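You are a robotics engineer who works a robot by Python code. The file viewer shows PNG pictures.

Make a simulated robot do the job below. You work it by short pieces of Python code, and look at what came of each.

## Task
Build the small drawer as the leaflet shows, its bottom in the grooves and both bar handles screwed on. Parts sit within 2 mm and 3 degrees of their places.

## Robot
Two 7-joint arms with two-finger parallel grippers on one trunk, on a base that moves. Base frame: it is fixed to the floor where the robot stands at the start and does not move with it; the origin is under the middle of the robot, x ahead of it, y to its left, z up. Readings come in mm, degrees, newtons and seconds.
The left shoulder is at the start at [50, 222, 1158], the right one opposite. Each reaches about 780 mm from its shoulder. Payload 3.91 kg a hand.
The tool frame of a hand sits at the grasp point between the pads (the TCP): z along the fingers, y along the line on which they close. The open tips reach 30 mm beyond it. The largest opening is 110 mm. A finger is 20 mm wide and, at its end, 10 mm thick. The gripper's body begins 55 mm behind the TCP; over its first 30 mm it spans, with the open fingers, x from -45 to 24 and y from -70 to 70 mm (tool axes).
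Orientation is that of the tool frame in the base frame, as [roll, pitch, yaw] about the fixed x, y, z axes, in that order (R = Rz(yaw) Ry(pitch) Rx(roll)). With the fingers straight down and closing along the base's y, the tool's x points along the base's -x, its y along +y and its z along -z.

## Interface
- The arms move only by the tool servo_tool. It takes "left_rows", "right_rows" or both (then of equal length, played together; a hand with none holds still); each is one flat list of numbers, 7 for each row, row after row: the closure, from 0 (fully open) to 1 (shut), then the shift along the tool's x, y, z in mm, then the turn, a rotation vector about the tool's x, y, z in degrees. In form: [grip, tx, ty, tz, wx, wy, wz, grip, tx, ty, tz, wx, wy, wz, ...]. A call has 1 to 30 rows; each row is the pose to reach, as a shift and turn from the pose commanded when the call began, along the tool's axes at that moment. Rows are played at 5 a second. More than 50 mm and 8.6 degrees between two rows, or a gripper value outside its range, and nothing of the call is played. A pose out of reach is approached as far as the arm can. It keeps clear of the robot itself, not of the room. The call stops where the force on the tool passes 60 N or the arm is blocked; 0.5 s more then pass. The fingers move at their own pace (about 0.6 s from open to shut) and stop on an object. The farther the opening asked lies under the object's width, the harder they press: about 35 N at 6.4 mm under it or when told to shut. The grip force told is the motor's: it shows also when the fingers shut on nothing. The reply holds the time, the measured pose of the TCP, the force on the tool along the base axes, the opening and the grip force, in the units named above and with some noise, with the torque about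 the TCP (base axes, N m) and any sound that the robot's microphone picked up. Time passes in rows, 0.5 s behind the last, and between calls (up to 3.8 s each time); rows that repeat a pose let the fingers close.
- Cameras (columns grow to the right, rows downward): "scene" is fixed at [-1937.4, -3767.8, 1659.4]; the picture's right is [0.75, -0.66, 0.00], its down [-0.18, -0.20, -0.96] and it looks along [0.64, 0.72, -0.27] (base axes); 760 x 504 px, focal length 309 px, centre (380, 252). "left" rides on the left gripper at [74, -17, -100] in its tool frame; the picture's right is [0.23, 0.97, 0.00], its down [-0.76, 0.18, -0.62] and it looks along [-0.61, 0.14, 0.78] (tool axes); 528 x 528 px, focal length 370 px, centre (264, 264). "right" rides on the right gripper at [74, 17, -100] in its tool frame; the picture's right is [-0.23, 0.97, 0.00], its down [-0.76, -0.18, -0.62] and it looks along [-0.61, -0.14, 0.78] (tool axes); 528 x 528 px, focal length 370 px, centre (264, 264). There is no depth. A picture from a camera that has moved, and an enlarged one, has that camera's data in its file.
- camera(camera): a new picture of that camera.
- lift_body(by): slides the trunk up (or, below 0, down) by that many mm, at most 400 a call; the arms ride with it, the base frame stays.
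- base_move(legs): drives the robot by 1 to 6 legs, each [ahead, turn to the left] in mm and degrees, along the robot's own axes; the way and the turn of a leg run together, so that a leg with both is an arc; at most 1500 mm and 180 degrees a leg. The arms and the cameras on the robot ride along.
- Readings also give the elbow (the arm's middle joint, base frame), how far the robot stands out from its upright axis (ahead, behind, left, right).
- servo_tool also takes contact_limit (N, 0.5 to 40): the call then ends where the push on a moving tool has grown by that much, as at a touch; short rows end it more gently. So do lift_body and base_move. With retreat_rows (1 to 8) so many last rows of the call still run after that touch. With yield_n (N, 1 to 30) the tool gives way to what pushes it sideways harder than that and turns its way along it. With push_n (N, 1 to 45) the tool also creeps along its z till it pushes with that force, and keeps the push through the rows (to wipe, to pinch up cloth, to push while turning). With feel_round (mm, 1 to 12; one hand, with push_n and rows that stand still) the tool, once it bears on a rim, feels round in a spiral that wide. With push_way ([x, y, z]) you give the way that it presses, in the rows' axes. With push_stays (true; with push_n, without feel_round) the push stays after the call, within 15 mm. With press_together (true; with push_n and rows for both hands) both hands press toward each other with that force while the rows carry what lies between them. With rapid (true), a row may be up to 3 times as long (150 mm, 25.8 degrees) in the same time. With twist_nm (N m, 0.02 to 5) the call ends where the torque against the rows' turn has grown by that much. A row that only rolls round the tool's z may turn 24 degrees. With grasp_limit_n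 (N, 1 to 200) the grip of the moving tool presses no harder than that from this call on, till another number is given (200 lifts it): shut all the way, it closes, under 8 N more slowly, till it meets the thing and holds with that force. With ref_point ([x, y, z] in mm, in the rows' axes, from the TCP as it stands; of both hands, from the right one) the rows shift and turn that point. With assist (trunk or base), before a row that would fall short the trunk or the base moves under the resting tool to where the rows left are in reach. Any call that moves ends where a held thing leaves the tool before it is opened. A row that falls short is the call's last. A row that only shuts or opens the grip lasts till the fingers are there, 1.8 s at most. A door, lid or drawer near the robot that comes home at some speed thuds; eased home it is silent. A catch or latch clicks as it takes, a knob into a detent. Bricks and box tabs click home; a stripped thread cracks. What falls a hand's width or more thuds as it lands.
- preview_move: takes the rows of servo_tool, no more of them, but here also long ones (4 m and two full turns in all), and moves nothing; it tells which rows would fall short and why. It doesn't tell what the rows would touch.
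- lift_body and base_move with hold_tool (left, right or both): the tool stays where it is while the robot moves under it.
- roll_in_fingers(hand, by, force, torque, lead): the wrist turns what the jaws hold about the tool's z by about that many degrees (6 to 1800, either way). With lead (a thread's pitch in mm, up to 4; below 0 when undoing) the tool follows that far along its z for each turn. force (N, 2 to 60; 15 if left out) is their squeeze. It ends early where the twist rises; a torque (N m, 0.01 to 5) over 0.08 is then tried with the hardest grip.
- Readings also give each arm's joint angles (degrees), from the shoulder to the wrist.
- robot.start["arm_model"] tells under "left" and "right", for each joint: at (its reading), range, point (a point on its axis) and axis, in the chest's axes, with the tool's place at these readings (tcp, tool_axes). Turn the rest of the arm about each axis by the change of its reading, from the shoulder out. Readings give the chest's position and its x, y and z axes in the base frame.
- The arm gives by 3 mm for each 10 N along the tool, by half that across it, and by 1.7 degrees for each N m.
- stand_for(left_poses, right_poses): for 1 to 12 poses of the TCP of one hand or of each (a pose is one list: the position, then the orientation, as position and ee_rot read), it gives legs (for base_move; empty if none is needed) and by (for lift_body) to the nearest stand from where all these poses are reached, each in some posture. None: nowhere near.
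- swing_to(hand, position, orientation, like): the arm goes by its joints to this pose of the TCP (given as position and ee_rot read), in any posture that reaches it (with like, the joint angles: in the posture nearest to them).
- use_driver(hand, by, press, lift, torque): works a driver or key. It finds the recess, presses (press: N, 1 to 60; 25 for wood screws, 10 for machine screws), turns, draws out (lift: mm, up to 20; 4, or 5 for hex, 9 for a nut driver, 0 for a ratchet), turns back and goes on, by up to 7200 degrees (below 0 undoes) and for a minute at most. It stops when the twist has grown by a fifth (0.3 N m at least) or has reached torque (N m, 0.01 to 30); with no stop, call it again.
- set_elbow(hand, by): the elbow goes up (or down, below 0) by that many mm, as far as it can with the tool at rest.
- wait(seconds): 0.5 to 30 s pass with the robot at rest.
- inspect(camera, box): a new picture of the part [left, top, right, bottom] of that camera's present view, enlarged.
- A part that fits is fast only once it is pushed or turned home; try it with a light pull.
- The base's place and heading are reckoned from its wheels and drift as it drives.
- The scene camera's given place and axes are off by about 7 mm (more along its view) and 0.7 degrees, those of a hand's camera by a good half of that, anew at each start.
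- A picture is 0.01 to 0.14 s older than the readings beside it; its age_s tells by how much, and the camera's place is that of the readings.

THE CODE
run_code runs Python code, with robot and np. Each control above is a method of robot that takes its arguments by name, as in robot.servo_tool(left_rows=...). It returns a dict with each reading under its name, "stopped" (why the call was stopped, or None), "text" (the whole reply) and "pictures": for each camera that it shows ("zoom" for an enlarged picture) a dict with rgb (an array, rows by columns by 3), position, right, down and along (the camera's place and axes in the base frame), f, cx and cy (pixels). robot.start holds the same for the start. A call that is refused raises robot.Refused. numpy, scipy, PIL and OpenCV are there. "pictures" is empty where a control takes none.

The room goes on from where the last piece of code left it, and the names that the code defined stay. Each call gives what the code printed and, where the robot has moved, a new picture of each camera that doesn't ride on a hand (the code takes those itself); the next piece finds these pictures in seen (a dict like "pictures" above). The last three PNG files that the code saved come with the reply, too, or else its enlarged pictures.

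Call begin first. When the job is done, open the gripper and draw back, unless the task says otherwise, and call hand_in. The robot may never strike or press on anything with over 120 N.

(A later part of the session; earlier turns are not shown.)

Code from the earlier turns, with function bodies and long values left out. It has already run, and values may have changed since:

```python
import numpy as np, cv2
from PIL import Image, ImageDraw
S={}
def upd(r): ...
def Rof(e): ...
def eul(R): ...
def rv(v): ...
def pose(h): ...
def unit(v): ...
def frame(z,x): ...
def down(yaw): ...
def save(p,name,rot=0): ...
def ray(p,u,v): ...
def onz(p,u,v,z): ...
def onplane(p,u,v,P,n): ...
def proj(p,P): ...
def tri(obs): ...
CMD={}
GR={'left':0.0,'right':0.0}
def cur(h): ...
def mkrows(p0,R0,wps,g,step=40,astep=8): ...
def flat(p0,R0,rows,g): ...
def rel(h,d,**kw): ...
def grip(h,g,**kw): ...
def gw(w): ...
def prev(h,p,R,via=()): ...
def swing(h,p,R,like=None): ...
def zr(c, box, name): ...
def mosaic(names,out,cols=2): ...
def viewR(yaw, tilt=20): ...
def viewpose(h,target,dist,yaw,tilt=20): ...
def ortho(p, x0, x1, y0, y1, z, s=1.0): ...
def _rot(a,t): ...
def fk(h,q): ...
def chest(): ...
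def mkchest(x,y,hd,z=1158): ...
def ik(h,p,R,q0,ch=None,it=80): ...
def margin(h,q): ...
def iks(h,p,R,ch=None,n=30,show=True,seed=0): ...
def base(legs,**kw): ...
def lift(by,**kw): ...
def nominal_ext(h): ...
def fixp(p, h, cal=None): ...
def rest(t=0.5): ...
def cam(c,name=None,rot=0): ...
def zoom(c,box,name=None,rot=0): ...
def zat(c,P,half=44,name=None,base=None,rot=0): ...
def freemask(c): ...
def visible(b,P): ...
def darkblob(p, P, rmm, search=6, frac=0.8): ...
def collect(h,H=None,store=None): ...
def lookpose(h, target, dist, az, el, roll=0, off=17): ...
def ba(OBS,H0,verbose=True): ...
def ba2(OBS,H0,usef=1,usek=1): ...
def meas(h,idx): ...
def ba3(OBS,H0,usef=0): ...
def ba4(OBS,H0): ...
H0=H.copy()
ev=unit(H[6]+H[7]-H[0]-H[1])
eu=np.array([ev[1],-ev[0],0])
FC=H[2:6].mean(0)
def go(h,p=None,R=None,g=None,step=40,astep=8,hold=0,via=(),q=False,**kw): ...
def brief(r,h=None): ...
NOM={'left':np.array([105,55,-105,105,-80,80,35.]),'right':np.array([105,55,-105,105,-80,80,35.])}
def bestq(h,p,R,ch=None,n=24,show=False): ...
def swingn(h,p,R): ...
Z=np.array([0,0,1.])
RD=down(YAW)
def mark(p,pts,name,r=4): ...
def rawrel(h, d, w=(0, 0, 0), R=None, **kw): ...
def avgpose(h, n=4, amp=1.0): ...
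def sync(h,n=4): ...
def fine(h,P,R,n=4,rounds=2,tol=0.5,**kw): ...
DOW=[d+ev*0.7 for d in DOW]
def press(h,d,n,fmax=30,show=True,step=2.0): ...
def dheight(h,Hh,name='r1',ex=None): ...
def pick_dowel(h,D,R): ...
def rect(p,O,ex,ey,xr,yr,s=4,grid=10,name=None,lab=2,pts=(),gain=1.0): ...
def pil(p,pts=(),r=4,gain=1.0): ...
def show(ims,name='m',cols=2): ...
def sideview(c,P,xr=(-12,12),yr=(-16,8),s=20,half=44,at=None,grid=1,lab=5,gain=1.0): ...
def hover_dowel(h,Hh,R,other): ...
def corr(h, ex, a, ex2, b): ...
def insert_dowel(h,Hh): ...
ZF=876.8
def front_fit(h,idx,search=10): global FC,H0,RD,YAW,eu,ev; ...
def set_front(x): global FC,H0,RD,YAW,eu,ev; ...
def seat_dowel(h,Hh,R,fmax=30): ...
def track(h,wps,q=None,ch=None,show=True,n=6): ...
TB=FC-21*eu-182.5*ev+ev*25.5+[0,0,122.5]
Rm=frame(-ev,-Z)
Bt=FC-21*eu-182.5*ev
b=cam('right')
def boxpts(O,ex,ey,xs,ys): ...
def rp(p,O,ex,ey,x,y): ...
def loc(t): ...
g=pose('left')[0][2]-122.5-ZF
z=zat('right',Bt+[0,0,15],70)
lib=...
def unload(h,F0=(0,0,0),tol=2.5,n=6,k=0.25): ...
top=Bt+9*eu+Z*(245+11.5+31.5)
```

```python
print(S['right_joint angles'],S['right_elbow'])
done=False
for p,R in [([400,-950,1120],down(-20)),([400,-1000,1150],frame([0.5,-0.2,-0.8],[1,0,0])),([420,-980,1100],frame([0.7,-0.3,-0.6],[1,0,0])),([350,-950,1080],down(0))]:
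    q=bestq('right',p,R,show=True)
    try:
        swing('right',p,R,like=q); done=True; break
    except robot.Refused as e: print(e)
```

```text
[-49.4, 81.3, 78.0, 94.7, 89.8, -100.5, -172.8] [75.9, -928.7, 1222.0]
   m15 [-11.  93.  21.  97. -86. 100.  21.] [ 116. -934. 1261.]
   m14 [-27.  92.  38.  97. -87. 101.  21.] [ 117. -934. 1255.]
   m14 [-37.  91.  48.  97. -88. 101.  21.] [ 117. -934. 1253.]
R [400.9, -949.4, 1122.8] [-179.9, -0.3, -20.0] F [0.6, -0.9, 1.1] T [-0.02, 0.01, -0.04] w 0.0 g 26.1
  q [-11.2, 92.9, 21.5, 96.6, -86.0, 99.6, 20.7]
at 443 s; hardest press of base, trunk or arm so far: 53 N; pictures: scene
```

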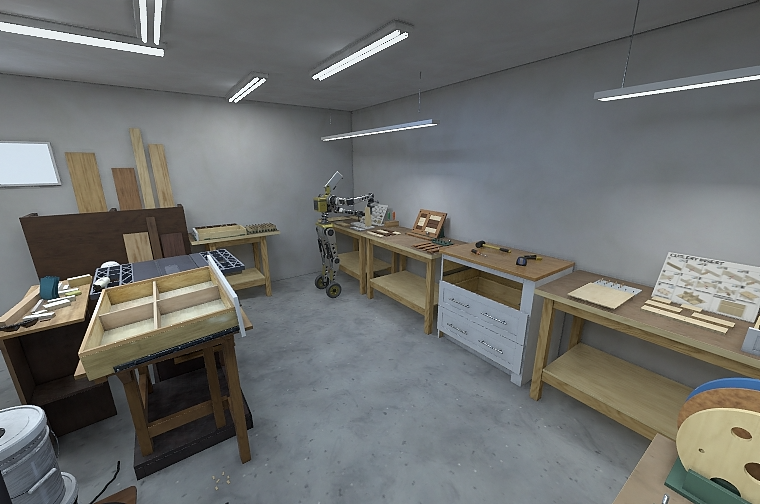

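```python
def bestq(h,p,R,ch=None,n=24,show=False):
    out=[o for o in iks(h,p,R,ch,n=n,show=False)]
    for d in (0,15,-15,-30):
        q,ok,el=ik(h,p,R,NOM[h]+np.array([d,0,-d,0,0,0,0]),ch)
        if ok: out.append((margin(h,q),q,el))
    out=[o for o in out if o[1][1]<88 and o[1][5]>0 and o[1][4]<40 and o[1][0]>20]
    out.sort(key=lambda o:-o[0])
    if show:
        for m,q,el in out[:3]: print('   m%.0f'%m,q.round(0),el.round(0))
    return out[0][1] if out else None
p,R=[460,-930,1120],down(-15)
q=bestq('right',p,R,show=True); swing('right',p,R,like=q)
go('right',top+[0,0,45],RD,via=[([520,-820,1215],RD)],q=True); print(S['right_joint angles'])
fine('right',top+[0,0,15],RD,n=3,rounds=1);rest()
b=cam('right'); z=zat('right',top-Z*31.5,100)
show([b,rect(z,top-Z*31.5,-ev,-eu,(-30,30),(-45,70),5,5)])
```

```text
m21 [ 128.   76. -124.   89.  -81.   94.   19.] [ 172. -928. 1289.]
   m18 [ 114.   77. -107.   89.  -85.   97.   19.] [ 174. -930. 1272.]
   m16 [ 133.   75. -131.   89.  -80.   92.   18.] [ 172. -927. 1298.]
R [461.2, -928.5, 1121.0] [-179.9, 0.0, -14.8] F [0.1, -0.1, -1.1] T [0.0, 0.0, 0.0] w 0.0 g 25.8
  q [-56.6, 103.9, 62.5, 88.2, -82.4, 95.2, 18.5]
[-59.7, 147.0, 70.9, 75.6, -65.5, 95.0, 38.6]
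fine right last err [-0.54 -2.29 -1.  ] 0.11 deg
at 455 s; hardest press of base, trunk or arm so far: 53 N; pictures: scene, m.png
```

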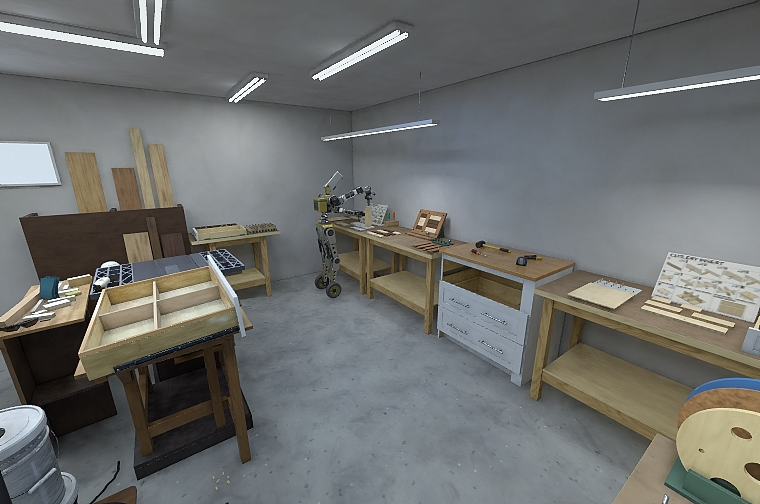

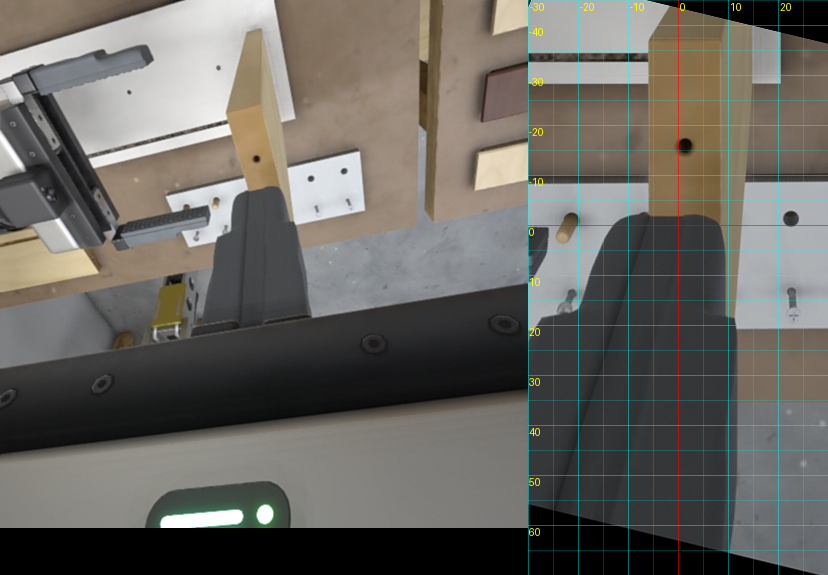

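```python
lib=r'''
def press(h,d,n,fmax=30,show=True,step=2.0,klat=0.0,F0=(0,0,0),until=None,reps=3):
    d=unit(d);log=[];lat=np.zeros(3)
    p00=pose(h)[0]
    for k in range(n):
        R=pose(h)[1]; dd=d*step+lat
        r=upd(robot.servo_tool(**{h+'_rows':([GR[h]]+list(map(float,R.T@dd))+[0,0,0])*reps}))
        if h in CMD: CMD[h]=(CMD[h][0]+dd,CMD[h][1])
        p=np.array(r[h+'_position']);F=np.array(r[h+'_force'])-F0
        Fl=F-d*(F@d); nl=np.linalg.norm(Fl); lat=Fl*klat*max(0,nl-1.0)/max(nl,1e-6)
        ex=[l for l in r['text'].split('\n') if not any(l.startswith(k_) for k_ in ('t:','left_','right_','trunk travel','robot x','stands out','chest ','stops so far','hardest press','left joints allow','right joints allow'))]
        if show: print('  %2d'%k,p,'adv %.1f'%((p-p00)@d),'F',F,'T',r[h+'_torque'],'w',r[h+'_gripper_width'],ex or '')
        log.append(((p-p00)@d,-F@d))
        if r['stopped']: CMD.pop(h,None);break
        if -F@d>fmax or (until is not None and (p-p00)@d>=until): break
    return log
'''
open('lib11.py','w').write(lib); exec(lib)
rel('right',-ev*1.3+eu*1.5,q=True)
rel('right',[0,0,-25],step=3,contact_limit=5)
print('gap',pose('right')[0][2]-31.5-245-ZF)
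log=press('right',-Z,16,fmax=50,step=3,klat=0.25)
print('gap',pose('right')[0][2]-31.5-245-ZF)
```

```text
R [591.0, -671.9, 1163.7] [179.9, 0.0, -6.3] F [0.4, -0.8, 0.8] T [-0.03, 0.0, -0.02] w 0.0 g 25.2
   >> stopped in row 9 (right hand): the force on the tool changed by as much as was asked; the commanded pose now lies on the row's line, as far along as the tool got
gap 10.400000000000091
   0 [ 591.  -671.7 1163.6] adv 0.1 F [-0.1 -1.2  4.1] T [-0.03, 0.0, -0.02] w 0.0 
   1 [ 590.9 -671.6 1163.6] adv 0.1 F [ 0.7 -1.5  8.4] T [0.0, 0.02, 0.0] w 0.0 
   2 [ 591.7 -671.  1162.2] adv 1.5 F [ 0.  -2.  12.8] T [-0.01, 0.07, 0.02] w 0.0 
   3 [ 591.5 -671.1 1162.1] adv 1.6 F [-0.7 -1.7 18.3] T [-0.04, 0.1, -0.01] w 0.0 
   4 [ 591.4 -671.2 1162.1] adv 1.6 F [ 0.  -0.8 22.6] T [0.0, 0.18, 0.01] w 0.0 
   5 [ 590.2 -670.6 1163. ] adv 0.7 F [ 0.8 -1.6 28. ] T [-0.04, 0.19, -0.01] w 0.0 
   6 [ 591.  -671.5 1163. ] adv 0.7 F [ 0.2 -2.  30.5] T [-0.03, 0.29, -0.01] w 0.0 
   7 [ 590.4 -669.7 1160.9] adv 2.8 F [ 0.3 -2.6 35.1] T [-0.08, 0.28, 0.02] w 0.0 
   8 [ 589.2 -671.5 1160.7] adv 3.0 F [ 0.4 -1.9 37.3] T [-0.04, 0.33, -0.02] w 0.0 
   9 [ 590.6 -671.9 1160.1] adv 3.6 F [-0.3 -1.9 42.2] T [-0.02, 0.39, 0.02] w 0.0 
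  10 [ 591.6 -670.2 1158.8] adv 4.9 F [ 0.8 -3.7 46.8] T [-0.07, 0.4, 0.01] w 0.0 
  11 [ 590.  -671.6 1157.5] adv 6.2 F [ 0.5 -2.9 50.9] T [-0.06, 0.43, 0.02] w 0.0 
gap 4.2000000000000455
at 466 s; hardest press of base, trunk or arm so far: 53 N; pictures: scene
```

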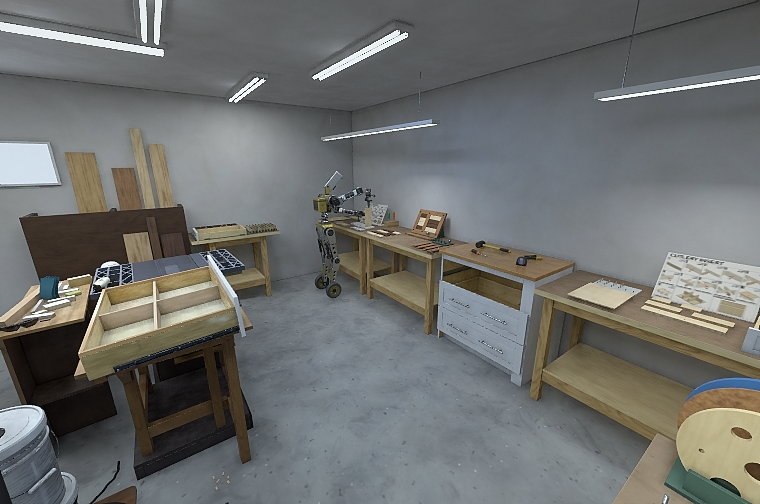

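```python
log=press('right',-Z,3,fmax=53,step=1.5,klat=0.25)
print('gap',pose('right')[0][2]-31.5-245-ZF)
go('left',TB+eu*1.5-ev*4.5+Z*(-20),Rm,step=15,contact_limit=8)
grip('left',1.0)
print(S['right_force'])
for k in range(6):
    press('left',-Z,1,step=2.5,klat=0.1); r=rest(); print('   R',r['right_position'],r['right_force'])
    if r['right_force'][2]<51: press('right',-Z,1,step=2,klat=0.25)
    if r['left_force'][2]>22: break
print('gap',pose('right')[0][2]-31.5-245-ZF)
```

```text
0 [ 589.8 -671.8 1157.3] adv 0.2 F [ 0.3 -1.5 51. ] T [-0.07, 0.45, -0.02] w 0.0 
   1 [ 590.6 -672.6 1158.2] adv -0.7 F [-0.2 -2.3 54.5] T [-0.04, 0.45, 0.02] w 0.0 
gap 4.900000000000091
L [585.4, -648.5, 981.0] [14.7, 89.8, -81.6] F [0.5, 0.2, 0.4] T [0.0, 0.01, 0.02] w 109.7 g 0.1
L [584.7, -649.2, 981.1] [153.2, 90.0, 56.5] F [-2.1, -0.8, -0.2] T [-0.09, -0.1, -0.25] w 89.7 g 34.9
[0.8, -2.2, 54.9]
   0 [ 584.7 -649.1  981. ] adv 0.1 F [-3.5  0.8  3.4] T [0.0, -0.03, -0.2] w 89.7 
   R [590.6, -672.6, 1157.9] [1.5, -1.6, 53.3]
   0 [ 583.4 -649.7  980.1] adv 0.9 F [-3.9  0.9  8.1] T [0.09, 0.0, -0.16] w 89.7 
   R [590.6, -672.1, 1156.1] [1.7, -2.5, 51.8]
   0 [ 583.4 -649.2  979.4] adv 0.7 F [-5.3  3.3 12.4] T [0.11, -0.03, -0.07] w 89.7 
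   R [589.2, -670.7, 1155.9] [2.5, -2.8, 50.6]
   0 [ 589.1 -670.8 1155.9] adv 0.0 F [ 3.1 -3.5 53.4] T [-0.07, 0.37, 0.06] w 0.0 
   0 [ 583.4 -649.3  979.2] adv 0.1 F [-2.7  2.  17.4] T [0.23, -0.02, -0.11] w 89.7 
   R [588.9, -671.0, 1155.7] [3.3, -3.4, 53.4]
   0 [ 583.3 -649.4  979.1] adv 0.1 F [-3.8  5.2 20.2] T [0.35, -0.01, -0.04] w 89.7 
   R [588.8, -671.1, 1155.6] [2.6, -4.5, 51.7]
   0 [ 583.4 -649.5  979. ] adv 0.1 F [-7.6  8.2 24.4] T [0.54, 0.04, 0.02] w 89.7 
   R [589.9, -672.6, 1155.0] [3.4, -5.4, 51.3]
gap 1.7000000000000455
at 480 s; hardest press of base, trunk or arm so far: 53 N; pictures: scene
```

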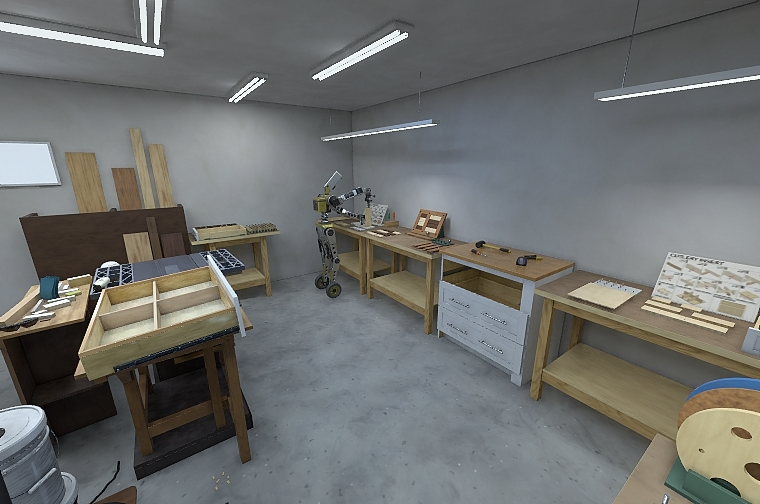

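```python
unload('left',k=0.3); grip('left',0.0,q=True); rel('left',ev*80+Z*40,q=True,step=20)
unload('right',k=0.4,n=8); rel('right',[0,0,40],q=True,step=10)
P,R=lookpose('left',Bt+[0,0,5],300,-96,35,0,12)
track('left',[([590,-450,1080],frame(-ev-Z,ev-Z)),([590,-400,1080],down(-6)),(P+[0,0,60],R),(P,R)])
go('left',P,R,via=[([590,-450,1080],frame(-ev-Z,ev-Z)),([590,-400,1080],down(-6)),(P+[0,0,60],R)],q=True)
x=front_fit('left',[2,3]); b=cam('left');z=zat('left',Bt+[0,0,5],70)
show([b,z,rect(z,Bt+7.5*ev,-eu,-Z,(-55,55),(-15,10),10,1,lab=5)])
```

```text
unloaded [ 1.8 -2.6  0.1]
unloaded [-0.7 -0.7 -0.1]
    [ 590 -450 1080] m42 [  95.   35. -103.   91.  -52.   46.  130.] [ 454.  -75. 1261.]
    [ 590 -400 1080] m34 [ 105.   21. -106.   85.  -75.   81.   62.] [ 467. -142. 1309.]
    [ 582. -486. 1007.] m41 [ 60.  32. -76.  84. -54.  42. -71.] [ 427.  -83. 1114.]
    [ 582. -486.  947.] m51 [ 53.  28. -74.  76. -53.  43. -81.] [ 416.  -99. 1084.]
2 holes; centre [ 623.   -491.63] yaw -6.20 res 0.32
at 509 s; hardest press of base, trunk or arm so far: 53 N; pictures: scene, m.png
```

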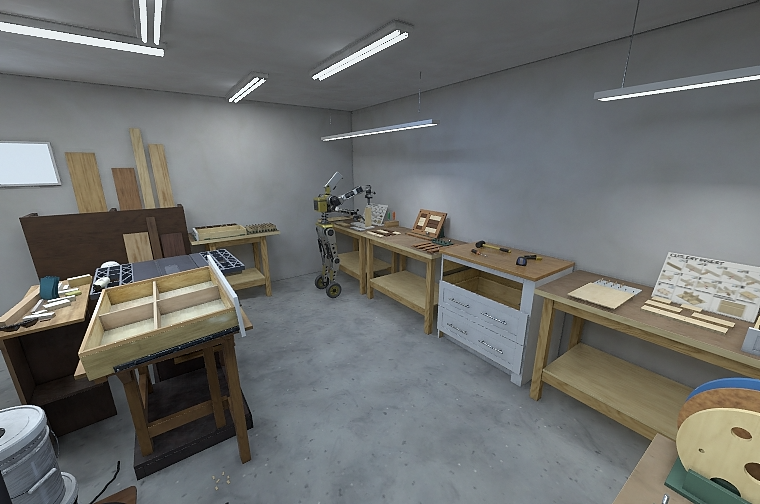

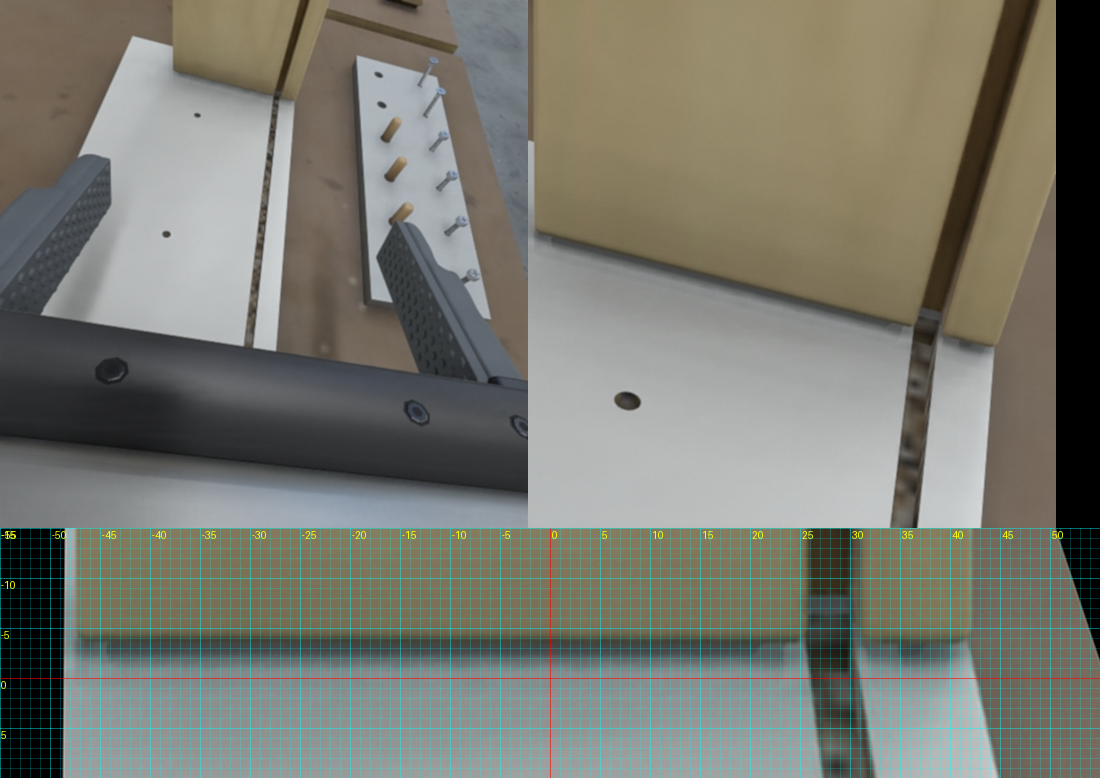

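```python
set_front([623,-491.3,-6.2]);Bt=FC-21*eu-182.5*ev
C0=Bt-45*eu
P,R=lookpose('left',C0,290,-62,32,0,12);print(P)
track('left',[(P,R)])
go('left',P,R,q=True);rest()
def gapview(h,C):
    z=zat(h,C,44); return [z,rect(z,C,-ev,-Z,(-25,25),(-20,20),13,1,lab=5)]
show(gapview('left',C0))
```

```text
[ 439.44 -517.06  926.74]
    [ 439. -517.  927.] m28 [  56.   29. -110.  116.  -33.  -42.  -88.] [ 417.  -93. 1085.]
at 511 s; hardest press of base, trunk or arm so far: 53 N; pictures: scene, m.png
```

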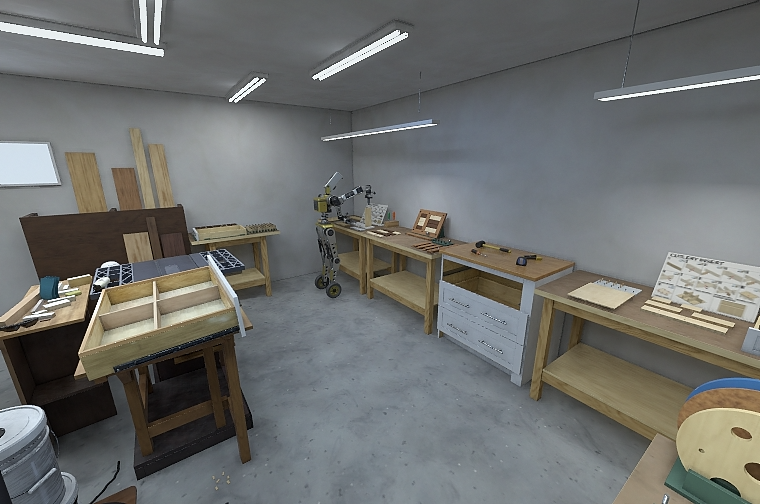

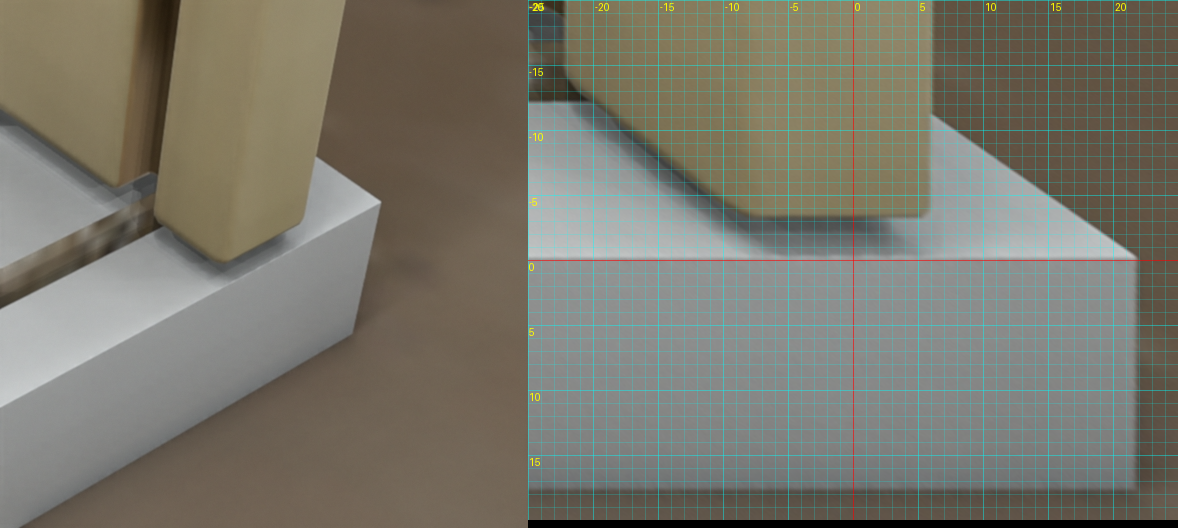

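```python
top=Bt+9*eu+Z*(245+3+31.5)
go('right',top+[0,0,12]+eu*3,RD,q=True)
rel('right',[0,0,-20],step=3,contact_limit=5)
log=press('right',-Z,16,fmax=50,step=4,klat=0.4,show=False);print(log[-1])
def st(h):
    r=rest(0.6);print('   ',r[h+'_position'],r[h+'_force'],r[h+'_torque']);return np.array(r[h+'_force'])
F=st('right')
ims=[gapview('left',C0)[1]]
for d in [ev*1.5,-ev*3,ev*3,-ev*1.5,eu*2,-eu*4,eu*2]:
    rawrel('right',d-Z*float(np.clip((54-F[2])*0.4,0,2)),R=pose('right')[1]);F=st('right')
ims.append(gapview('left',C0)[1]);show(ims)
```

```text
R [595.9, -672.2, 1154.5] [-179.7, -0.1, -6.3] F [0.6, -0.5, 0.9] T [0.0, -0.01, -0.01] w 0.0 g 26.0
   >> stopped in row 7 (right hand): the force on the tool changed by as much as was asked; the commanded pose now lies on the row's line, as far along as the tool got
(np.float64(-1.0), np.float64(54.3))
    [595.0, -671.8, 1155.5] [0.4, -1.8, 53.1] [-0.1, 0.46, 0.05]
    [595.0, -671.5, 1155.5] [0.6, -2.5, 52.2] [-0.08, 0.46, 0.02]
    [595.0, -672.2, 1155.5] [0.6, 0.3, 54.0] [-0.03, 0.45, 0.02]
    [595.0, -671.6, 1155.5] [1.2, -3.1, 53.3] [-0.08, 0.42, 0.04]
    [594.8, -672.1, 1155.5] [1.7, -1.5, 55.8] [-0.04, 0.37, 0.02]
    [595.4, -672.0, 1155.4] [-1.1, -1.4, 53.4] [-0.01, 0.53, 0.0]
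    [593.7, -671.0, 1155.2] [2.9, -2.8, 54.6] [-0.1, 0.37, 0.06]
    [594.2, -671.1, 1155.2] [1.1, -2.4, 56.5] [-0.07, 0.43, 0.03]
at 527 s; hardest press of base, trunk or arm so far: 53 N; pictures: scene, m.png
```

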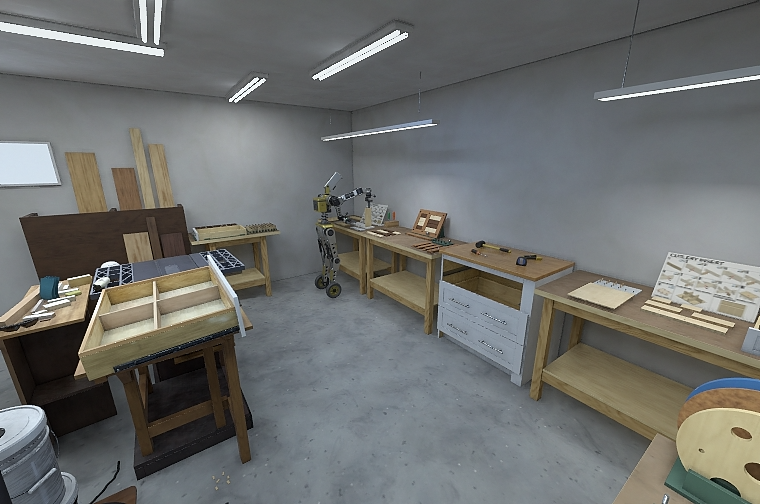

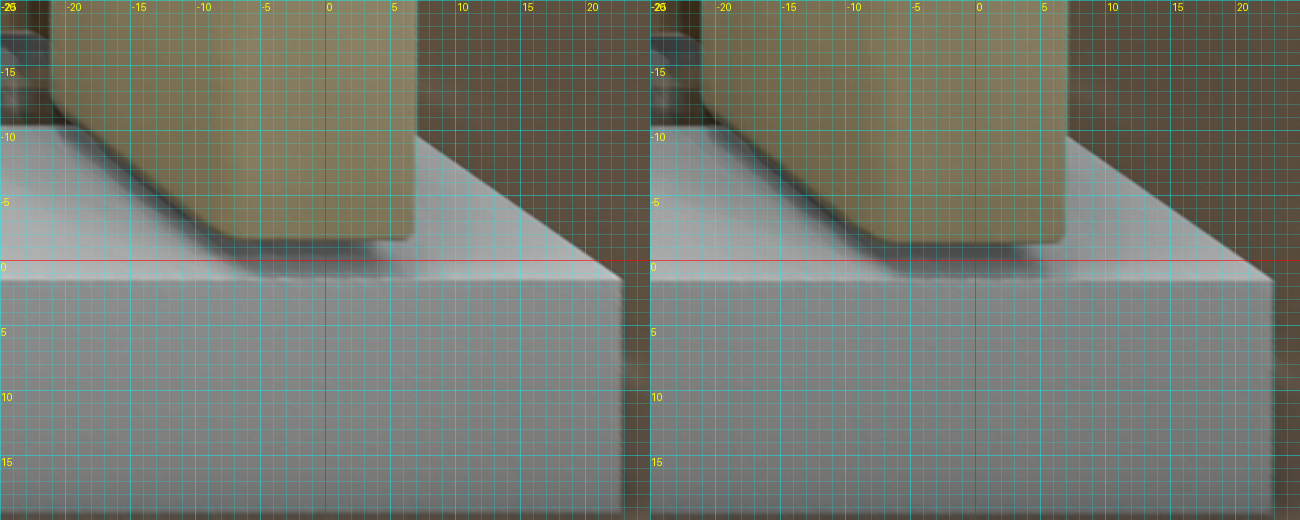

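```python
Rm2=frame(-ev,Z); T2=Bt+ev*24+Z*78
track('left',[([560,-490,1000],frame(-ev-0.4*Z,Z)),(T2+ev*70,Rm2),(T2,Rm2)])
go('left',T2+ev*70,Rm2,via=[([560,-490,1000],frame(-ev-0.4*Z,Z))],q=True)
fine('left',T2+ev*50,Rm2,n=3,rounds=1)
go('left',T2,Rm2,step=10,contact_limit=6)
grip('left',1.0)
def both(FL,FR,n=8,d=-Z,wig=0):
    for k in range(n):
        r=rest(0.6); rows={}
        print('  L',r['left_position'],r['left_force'],r['left_torque'],' R',r['right_position'],r['right_force'])
        for h,Ft in (('left',FL),('right',FR)):
            F=np.array(r[h+'_force']); Fa=-F@d; Fl=F+d*Fa
            dd=d*float(np.clip((Ft-Fa)*0.3,-3,2.5))+Fl*(0.15 if h=='left' else 0.4)
            if h=='right': dd=dd+ev*wig*(-1)**k
            rows[h+'_rows']=([GR[h]]+list(map(float,pose(h)[1].T@dd))+[0,0,0])*2
        r=upd(robot.servo_tool(**rows)); CMD.clear()
        if r['stopped']: print(r['stopped']);break
both(30,53,n=12)
```

```text
[ 560 -490 1000] m22 [ 54.  32. -70.  88. -61.  42. -67.] [ 412.  -80. 1091.]
    [ 593. -577.  955.] m27 [  44.    4.  -54.   47.  -44.   57. -105.] [ 395. -217. 1035.]
    [ 585. -647.  955.] m13 [  48.  -10.  -54.   30.  -44.   56. -111.] [ 396. -287. 1057.]
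fine left last err [ 3.33 -3.1  -2.77] 0.25 deg
L [584.5, -647.6, 953.2] [69.4, -89.8, 14.6] F [-0.6, -0.7, 0.4] T [-0.02, 0.04, 0.01] w 109.8 g 0.0
L [583.5, -648.5, 953.0] [142.6, -89.8, -59.6] F [-4.0, 2.6, -0.8] T [0.06, 0.15, -0.23] w 89.8 g 35.3
  L [583.5, -648.5, 953.0] [-4.8, 1.5, 0.2] [0.04, 0.13, -0.15]  R [594.3, -671.2, 1155.1] [1.0, -2.7, 56.2]
  L [583.5, -648.6, 953.0] [-4.0, 1.5, 4.4] [0.21, 0.15, -0.12]  R [593.7, -672.1, 1155.5] [1.2, 0.3, 52.8]
  L [583.5, -648.5, 952.9] [-1.8, 1.2, 7.2] [0.15, 0.16, -0.1]  R [593.7, -671.9, 1155.5] [0.4, -0.1, 50.3]
  L [583.4, -648.5, 952.6] [-2.8, 3.0, 11.4] [0.02, 0.23, 0.02]  R [593.5, -671.8, 1155.5] [0.5, -0.6, 52.5]
  L [584.2, -646.9, 951.9] [0.0, 0.2, 13.3] [-0.04, 0.25, 0.01]  R [593.4, -671.7, 1155.3] [0.1, -1.0, 53.5]
  L [582.6, -648.8, 951.9] [0.7, 2.8, 17.0] [-0.13, 0.29, -0.06]  R [594.1, -672.5, 1154.6] [-0.6, -0.4, 52.7]
  L [584.1, -646.8, 950.7] [-3.6, 4.2, 20.9] [-0.2, 0.32, 0.12]  R [594.1, -672.6, 1154.1] [1.3, -1.2, 49.1]
  L [584.2, -646.7, 949.4] [-0.2, 0.9, 23.1] [-0.29, 0.3, -0.05]  R [594.4, -673.4, 1153.1] [-0.1, 1.6, 52.4]
  L [584.4, -646.6, 948.9] [-0.6, 1.0, 23.0] [-0.53, 0.25, 0.24]  R [594.8, -673.1, 1152.9] [1.2, -0.4, 48.2]
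  L [583.6, -647.1, 948.5] [-0.2, 1.9, 28.9] [-0.64, 0.29, 0.21]  R [594.7, -673.0, 1152.9] [1.2, -0.7, 54.4]
stopped in row 2 (right hand): the force on the tool passed its limit at 62 N (the readings are from after the stop); the commanded pose is now the measured one
at 550 s; hardest force stop 62 N; hardest press of base, trunk or arm so far: 53 N; pictures: scene
```

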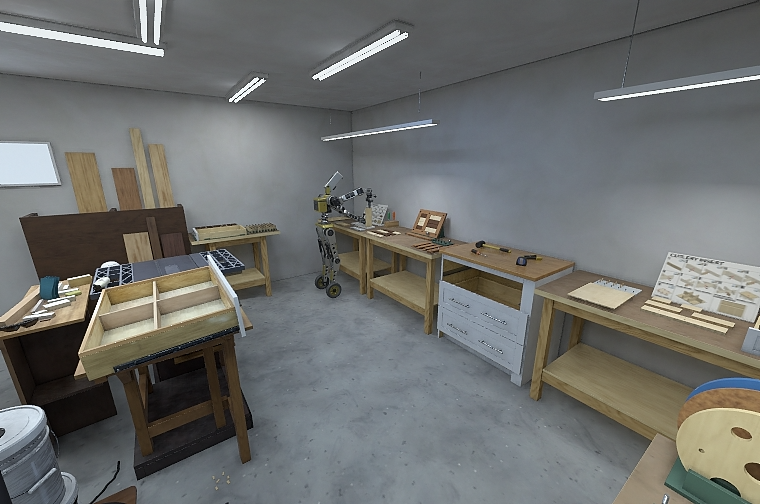

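```python
r=rest();brief(r)
unload('left',k=0.3); grip('left',0.0,q=True); rel('left',ev*80+Z*30,q=True,step=20)
unload('right',k=0.4,n=8); rel('right',[0,0,40],q=True,step=10)
P,R=lookpose('left',C0,290,-62,32,0,12)
go('left',P+Z*5,R,via=[([560,-490,1000],frame(-ev-0.4*Z,Z))],q=True);rest()
show(gapview('left',C0));print(S['left_joint angles'])
```

```text
L [588.2, -649.4, 948.4] [-1.9, -87.3, 85.1] F [5.4, -4.3, -0.4] T [-0.25, -0.09, -0.17] w 89.8 g 35.0
R [599.2, -675.9, 1153.2] [-179.0, -0.4, -6.2] F [-3.4, -0.9, 8.1] T [-0.07, 0.18, 0.01] w 0.0 g 0.8
unloaded [-1.6  0.1  0.3]
unloaded [-0.2  0.5  0. ]
[71.6, 21.6, -127.0, 116.2, -34.4, -50.9, -69.9]
at 568 s; hardest press of base, trunk or arm so far: 53 N; pictures: scene, m.png
```

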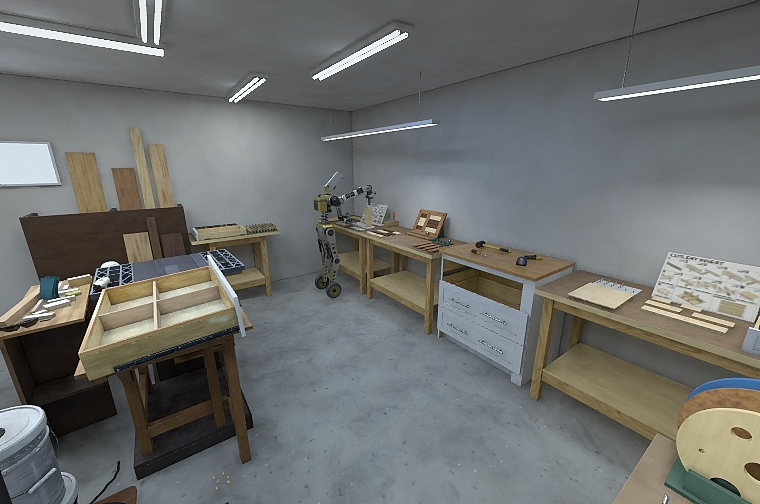

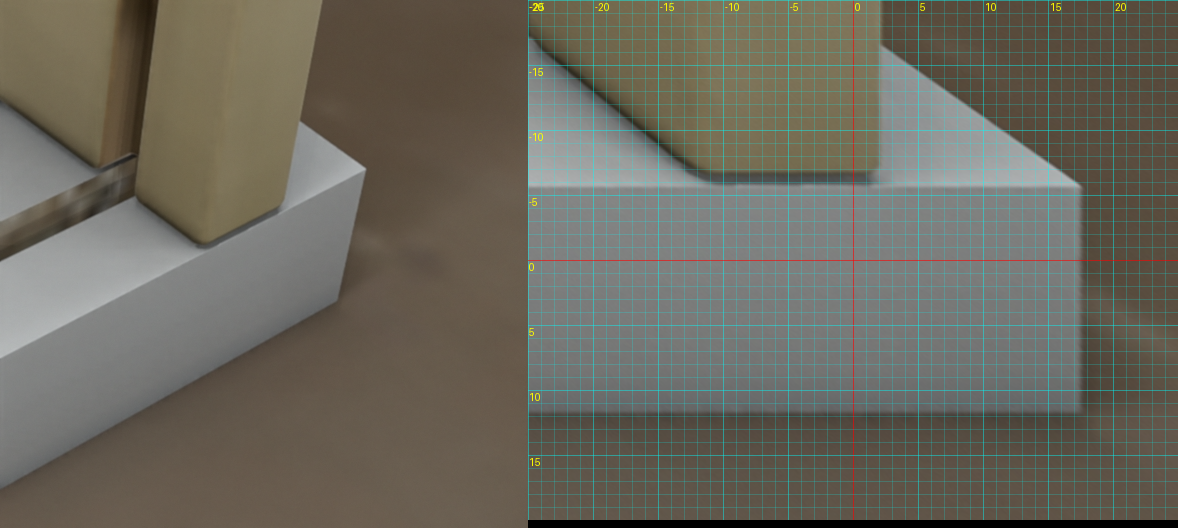

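```python
go('left',[540,-400,1050],frame([0.3,-0.4,-0.8],[1,-0.7,0]),q=True); print(S['left_joint angles'])
P,R=lookpose('left',[640,-360,876],300,-6,88,0,17)
go('left',P,R,q=True); print(S['left_joint angles'])
x=front_fit('left',[3,4,5,6,7]);set_front(x)
P,R=lookpose('left',H0[6]/2+H0[7]/2+[0,0,10],300,-96,36,0,10);print(P)
track('left',[(P,R)])
R84=down(84)
track('right',[([470,-720,1200],down(40)),([440,-640,1050],R84),(DOW[2]+Z*18,R84),([470,-560,1000],R84),(H0[6]+Z*80,down(40))])
```

```text
[128.0, 26.7, -139.8, 121.6, 74.0, -24.2, -103.3]
[119.9, 23.2, -127.1, 105.4, 92.2, -56.5, -100.9]
5 holes; centre [ 626.23 -491.82] yaw -6.24 res 0.45
[ 636.6  -123.07  952.79]
    [ 637. -123.  953.] m-1 [  74.   49. -116.   38.   -4.   88. -124.] [ 408.   -9. 1175.]
    [ 470 -720 1200] m7 [-54. 122.  74. 107. -68.  99.   1.] [ 245. -894. 1339.]
    [ 440 -640 1050] m0 [-66. 130.  62. 124. -82.  74. -22.] [ 292. -876. 1315.]
    [ 461. -645.  907.] m-1 [-66. 147.  30. 115. -88.  39. -21.] [ 350. -819. 1328.]
    [ 470 -560 1000] m-1 [-66. 147.  54. 118. -82.  59. -15.] [ 351. -814. 1335.]
    [ 652. -311.  957.] m-1 [-66. 147.  59. 111. -79.  45.  24.] [ 351. -813. 1336.]
at 572 s; hardest press of base, trunk or arm so far: 53 N; pictures: scene, 1065_zoom.png, 1066_zoom.png, 1067_zoom.png
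```

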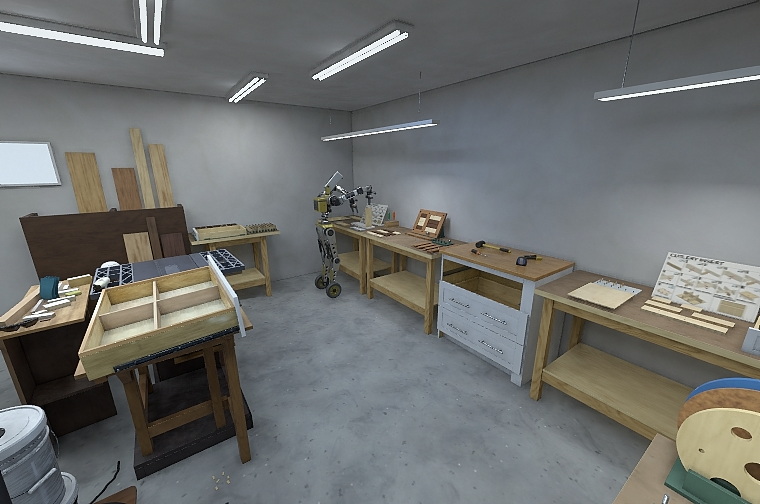

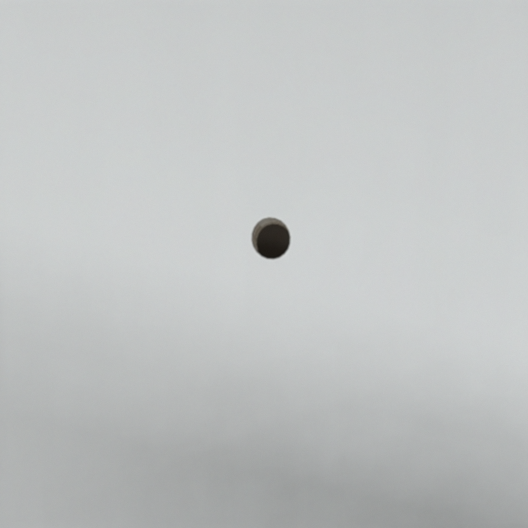

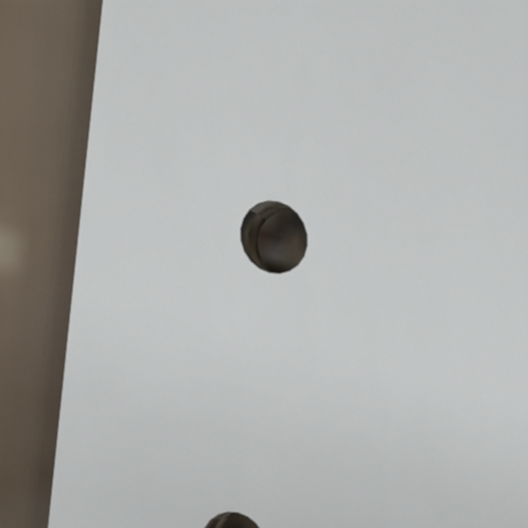

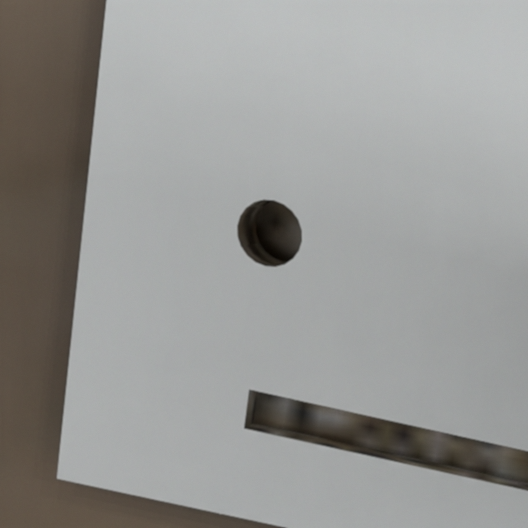

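```python
def tiny(): Image.new('RGB',(8,8)).save('n.png')
def reset_arm(h,p,R,q1=85):
    best=None
    for d in (0,-15,15,-30,30,-45):
        q,ok,el=ik(h,p,R,NOM[h]+np.array([d,0,-d,0,0,0,0]))
        if ok and q[5]>0 and q[1]<88 and margin(h,q)>8:
            c=abs(q[0]-q1)
            if best is None or c<best[0]: best=(c,q)
    print('like',best[1].round(0)); return swing(h,p,R,like=best[1])
go('right',[430,-950,1150],down(-15),via=[([560,-800,1215],RD)],q=True)
reset_arm('right',[420,-950,1040],down(-15),70)
go('left',[560,-200,1080],down(0),q=True)
reset_arm('left',[520,-150,1060],down(-20),100)
tiny()
```

```text
like [ 75.  86. -77.  94. -91.  89.  16.]
R [420.0, -949.7, 1043.1] [-179.8, 0.0, -15.0] F [-0.7, 0.1, -0.1] T [0.05, 0.0, 0.02] w 0.2 g 0.0
  q [62.7, 85.9, -63.1, 94.0, -91.7, 89.8, 15.7]
like [ 95.  72. -94. 117. -88.  90.  32.]
L [518.9, -150.9, 1065.4] [179.8, 0.0, -19.9] F [-0.7, 0.6, -0.4] T [0.02, 0.0, -0.04] w 109.8 g 0.0
  q [95.3, 71.9, -92.7, 117.2, -87.3, 91.2, 32.3]
at 587 s; hardest press of base, trunk or arm so far: 53 N; pictures: scene, n.png
```

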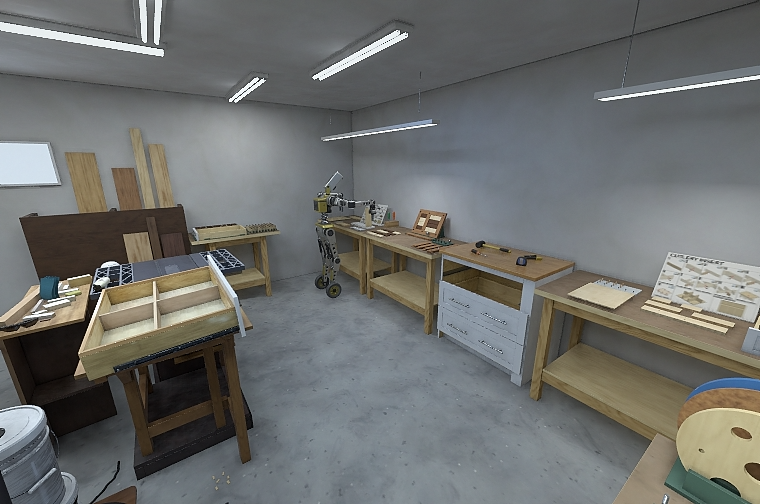

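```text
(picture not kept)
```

```python
P,R=lookpose('left',H0[6]/2+H0[7]/2+[0,0,10],290,-90,40,0,12)
track('left',[(P+Z*50,R),(P,R)])
track('right',[([440,-820,1030],R84),([440,-645,1000],R84),(DOW[2]+Z*18,R84),([470,-560,1000],R84),(H0[6]+Z*80,down(50)),(H0[6]+Z*35,down(50))])
go('left',P,R,via=[(P+Z*50,R)],q=True)
go('right',[440,-645,1000],R84,via=[([440,-820,1030],R84)],g=gw(30),q=True)
go('right',DOW[2]+Z*55,R84,q=True);fine('right',DOW[2]+Z*42,R84,n=3,rounds=1);rest()
z=zat('right',DOW[2],50);print(S['right_joint angles'])
show([cam('right'),rect(z,DOW[2],-ev,-eu,(-12,12),(-12,12),20,1,lab=5)])
```

```text
[ 617. -141. 1011.] m27 [  70.   66.  -88.   69.  -26.   73. -102.] [ 344.   52. 1192.]
    [ 617. -141.  961.] m42 [  65.   62.  -89.   62.  -24.   73. -109.] [ 355.   40. 1171.]
    [ 440 -820 1030] m23 [ 66.  77. -66. 112. -95.  92. -58.] [ 173. -929. 1212.]
    [ 440 -645 1000] m19 [  65.   53.  -72.  123. -103.   96.  -24.] [ 278. -883. 1163.]
    [ 461. -645.  907.] m24 [  57.   49.  -78.  112. -115.   86.  -30.] [ 280. -868. 1128.]
    [ 470 -560 1000] m15 [  67.   35.  -73.  114. -106.  100.  -16.] [ 347. -817. 1144.]
    [ 652. -311.  957.] m-1 [  75.  -23.  -76.   31. -117.   87.   -4.] [ 407. -535. 1198.]
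    [ 652. -311.  912.] m-1 [  70.  -14.  -83.   44. -114.   85.    4.] [ 399. -533. 1163.]
fine right last err [0.11 0.07 0.77] 0.14 deg
[59.0, 49.7, -76.2, 114.1, -112.1, 88.7, -28.9]
at 600 s; hardest press of base, trunk or arm so far: 53 N; pictures: scene, m.png
```

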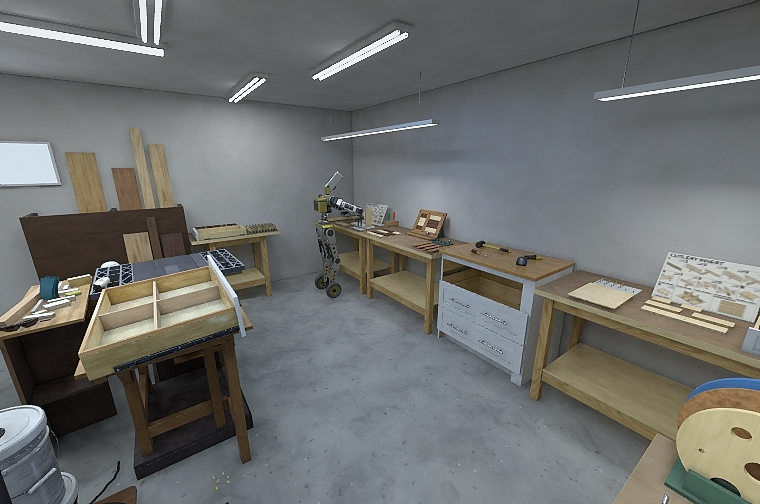

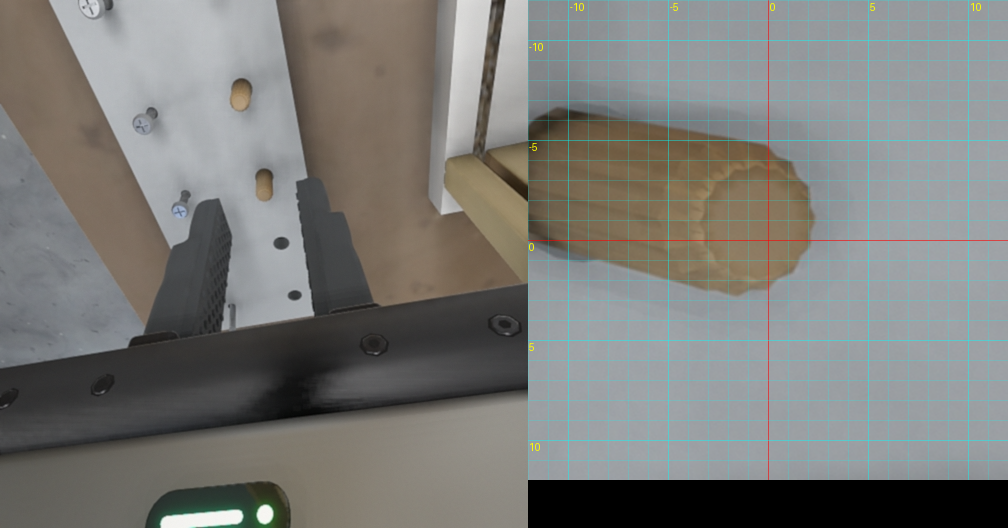

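```python
DOW=[d+eu*0.6+ev*0.3 for d in DOW]
PO,RO=lookpose('right',H0[6]/2+H0[7]/2+[0,0,10],330,55,36,0,10);print(PO)
track('right',[([440,-645,1000],R84),(PO+Z*20,RO),(PO,RO)])
go('right',[420,-780,1020],R84,via=[([440,-645,1000],R84)],q=True)
track('left',[([560,-250,1020],down(-20)),(DOW[5]+Z*75,down(-20)),(DOW[5]+Z*18,RD),(H0[6]+Z*80,RD)])
go('left',[560,-250,1020],down(-20),q=True)
pick_dowel('left',DOW[5],RD)
go('left',H0[6]+[0,0,90],RD,q=True)
go('right',PO,RO,via=[([440,-645,1000],R84),(PO+Z*20,RO)],g=0,q=True)
ex,ex2=hover_dowel('left',H0[6],RD,'right')
```

```text
[ 500.03 -470.99  970.42]
    [ 440 -645 1000] m19 [  65.   53.  -71.  123. -103.   96.  -24.] [ 278. -882. 1162.]
    [ 500. -471.  990.] m19 [  33.   44.  -60.  122. -134.   33.    5.] [ 234. -845. 1054.]
    [ 500. -471.  970.] m25 [  31.   44.  -62.  119. -135.   30.    3.] [ 230. -843. 1049.]
    [ 560 -250 1020] m35 [ 101.   49. -109.  107.  -86.   77.   43.] [ 414.   -8. 1271.]
    [ 474. -526.  964.] m23 [  90.    0. -106.   88.  -89.   74.   75.] [ 477. -249. 1235.]
    [ 474. -526.  907.] m21 [  85.   -2. -111.   84.  -93.   69.   88.] [ 473. -257. 1203.]
    [ 652. -311.  957.] m29 [  91.   28. -109.   74.  -84.   72.   46.] [ 468. -106. 1235.]
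fine left last err [-0.37  0.27  0.23] 0.23 deg
held 6.0 [0.4, 0.7, -0.2]
fine left last err [ 1.39  0.06 -0.58] 0.54 deg
picture right axes [ 0.79 -0.62  0.  ] [-0.1  1.   0. ]
at 636 s; hardest press of base, trunk or arm so far: 53 N; pictures: scene, m.png
```

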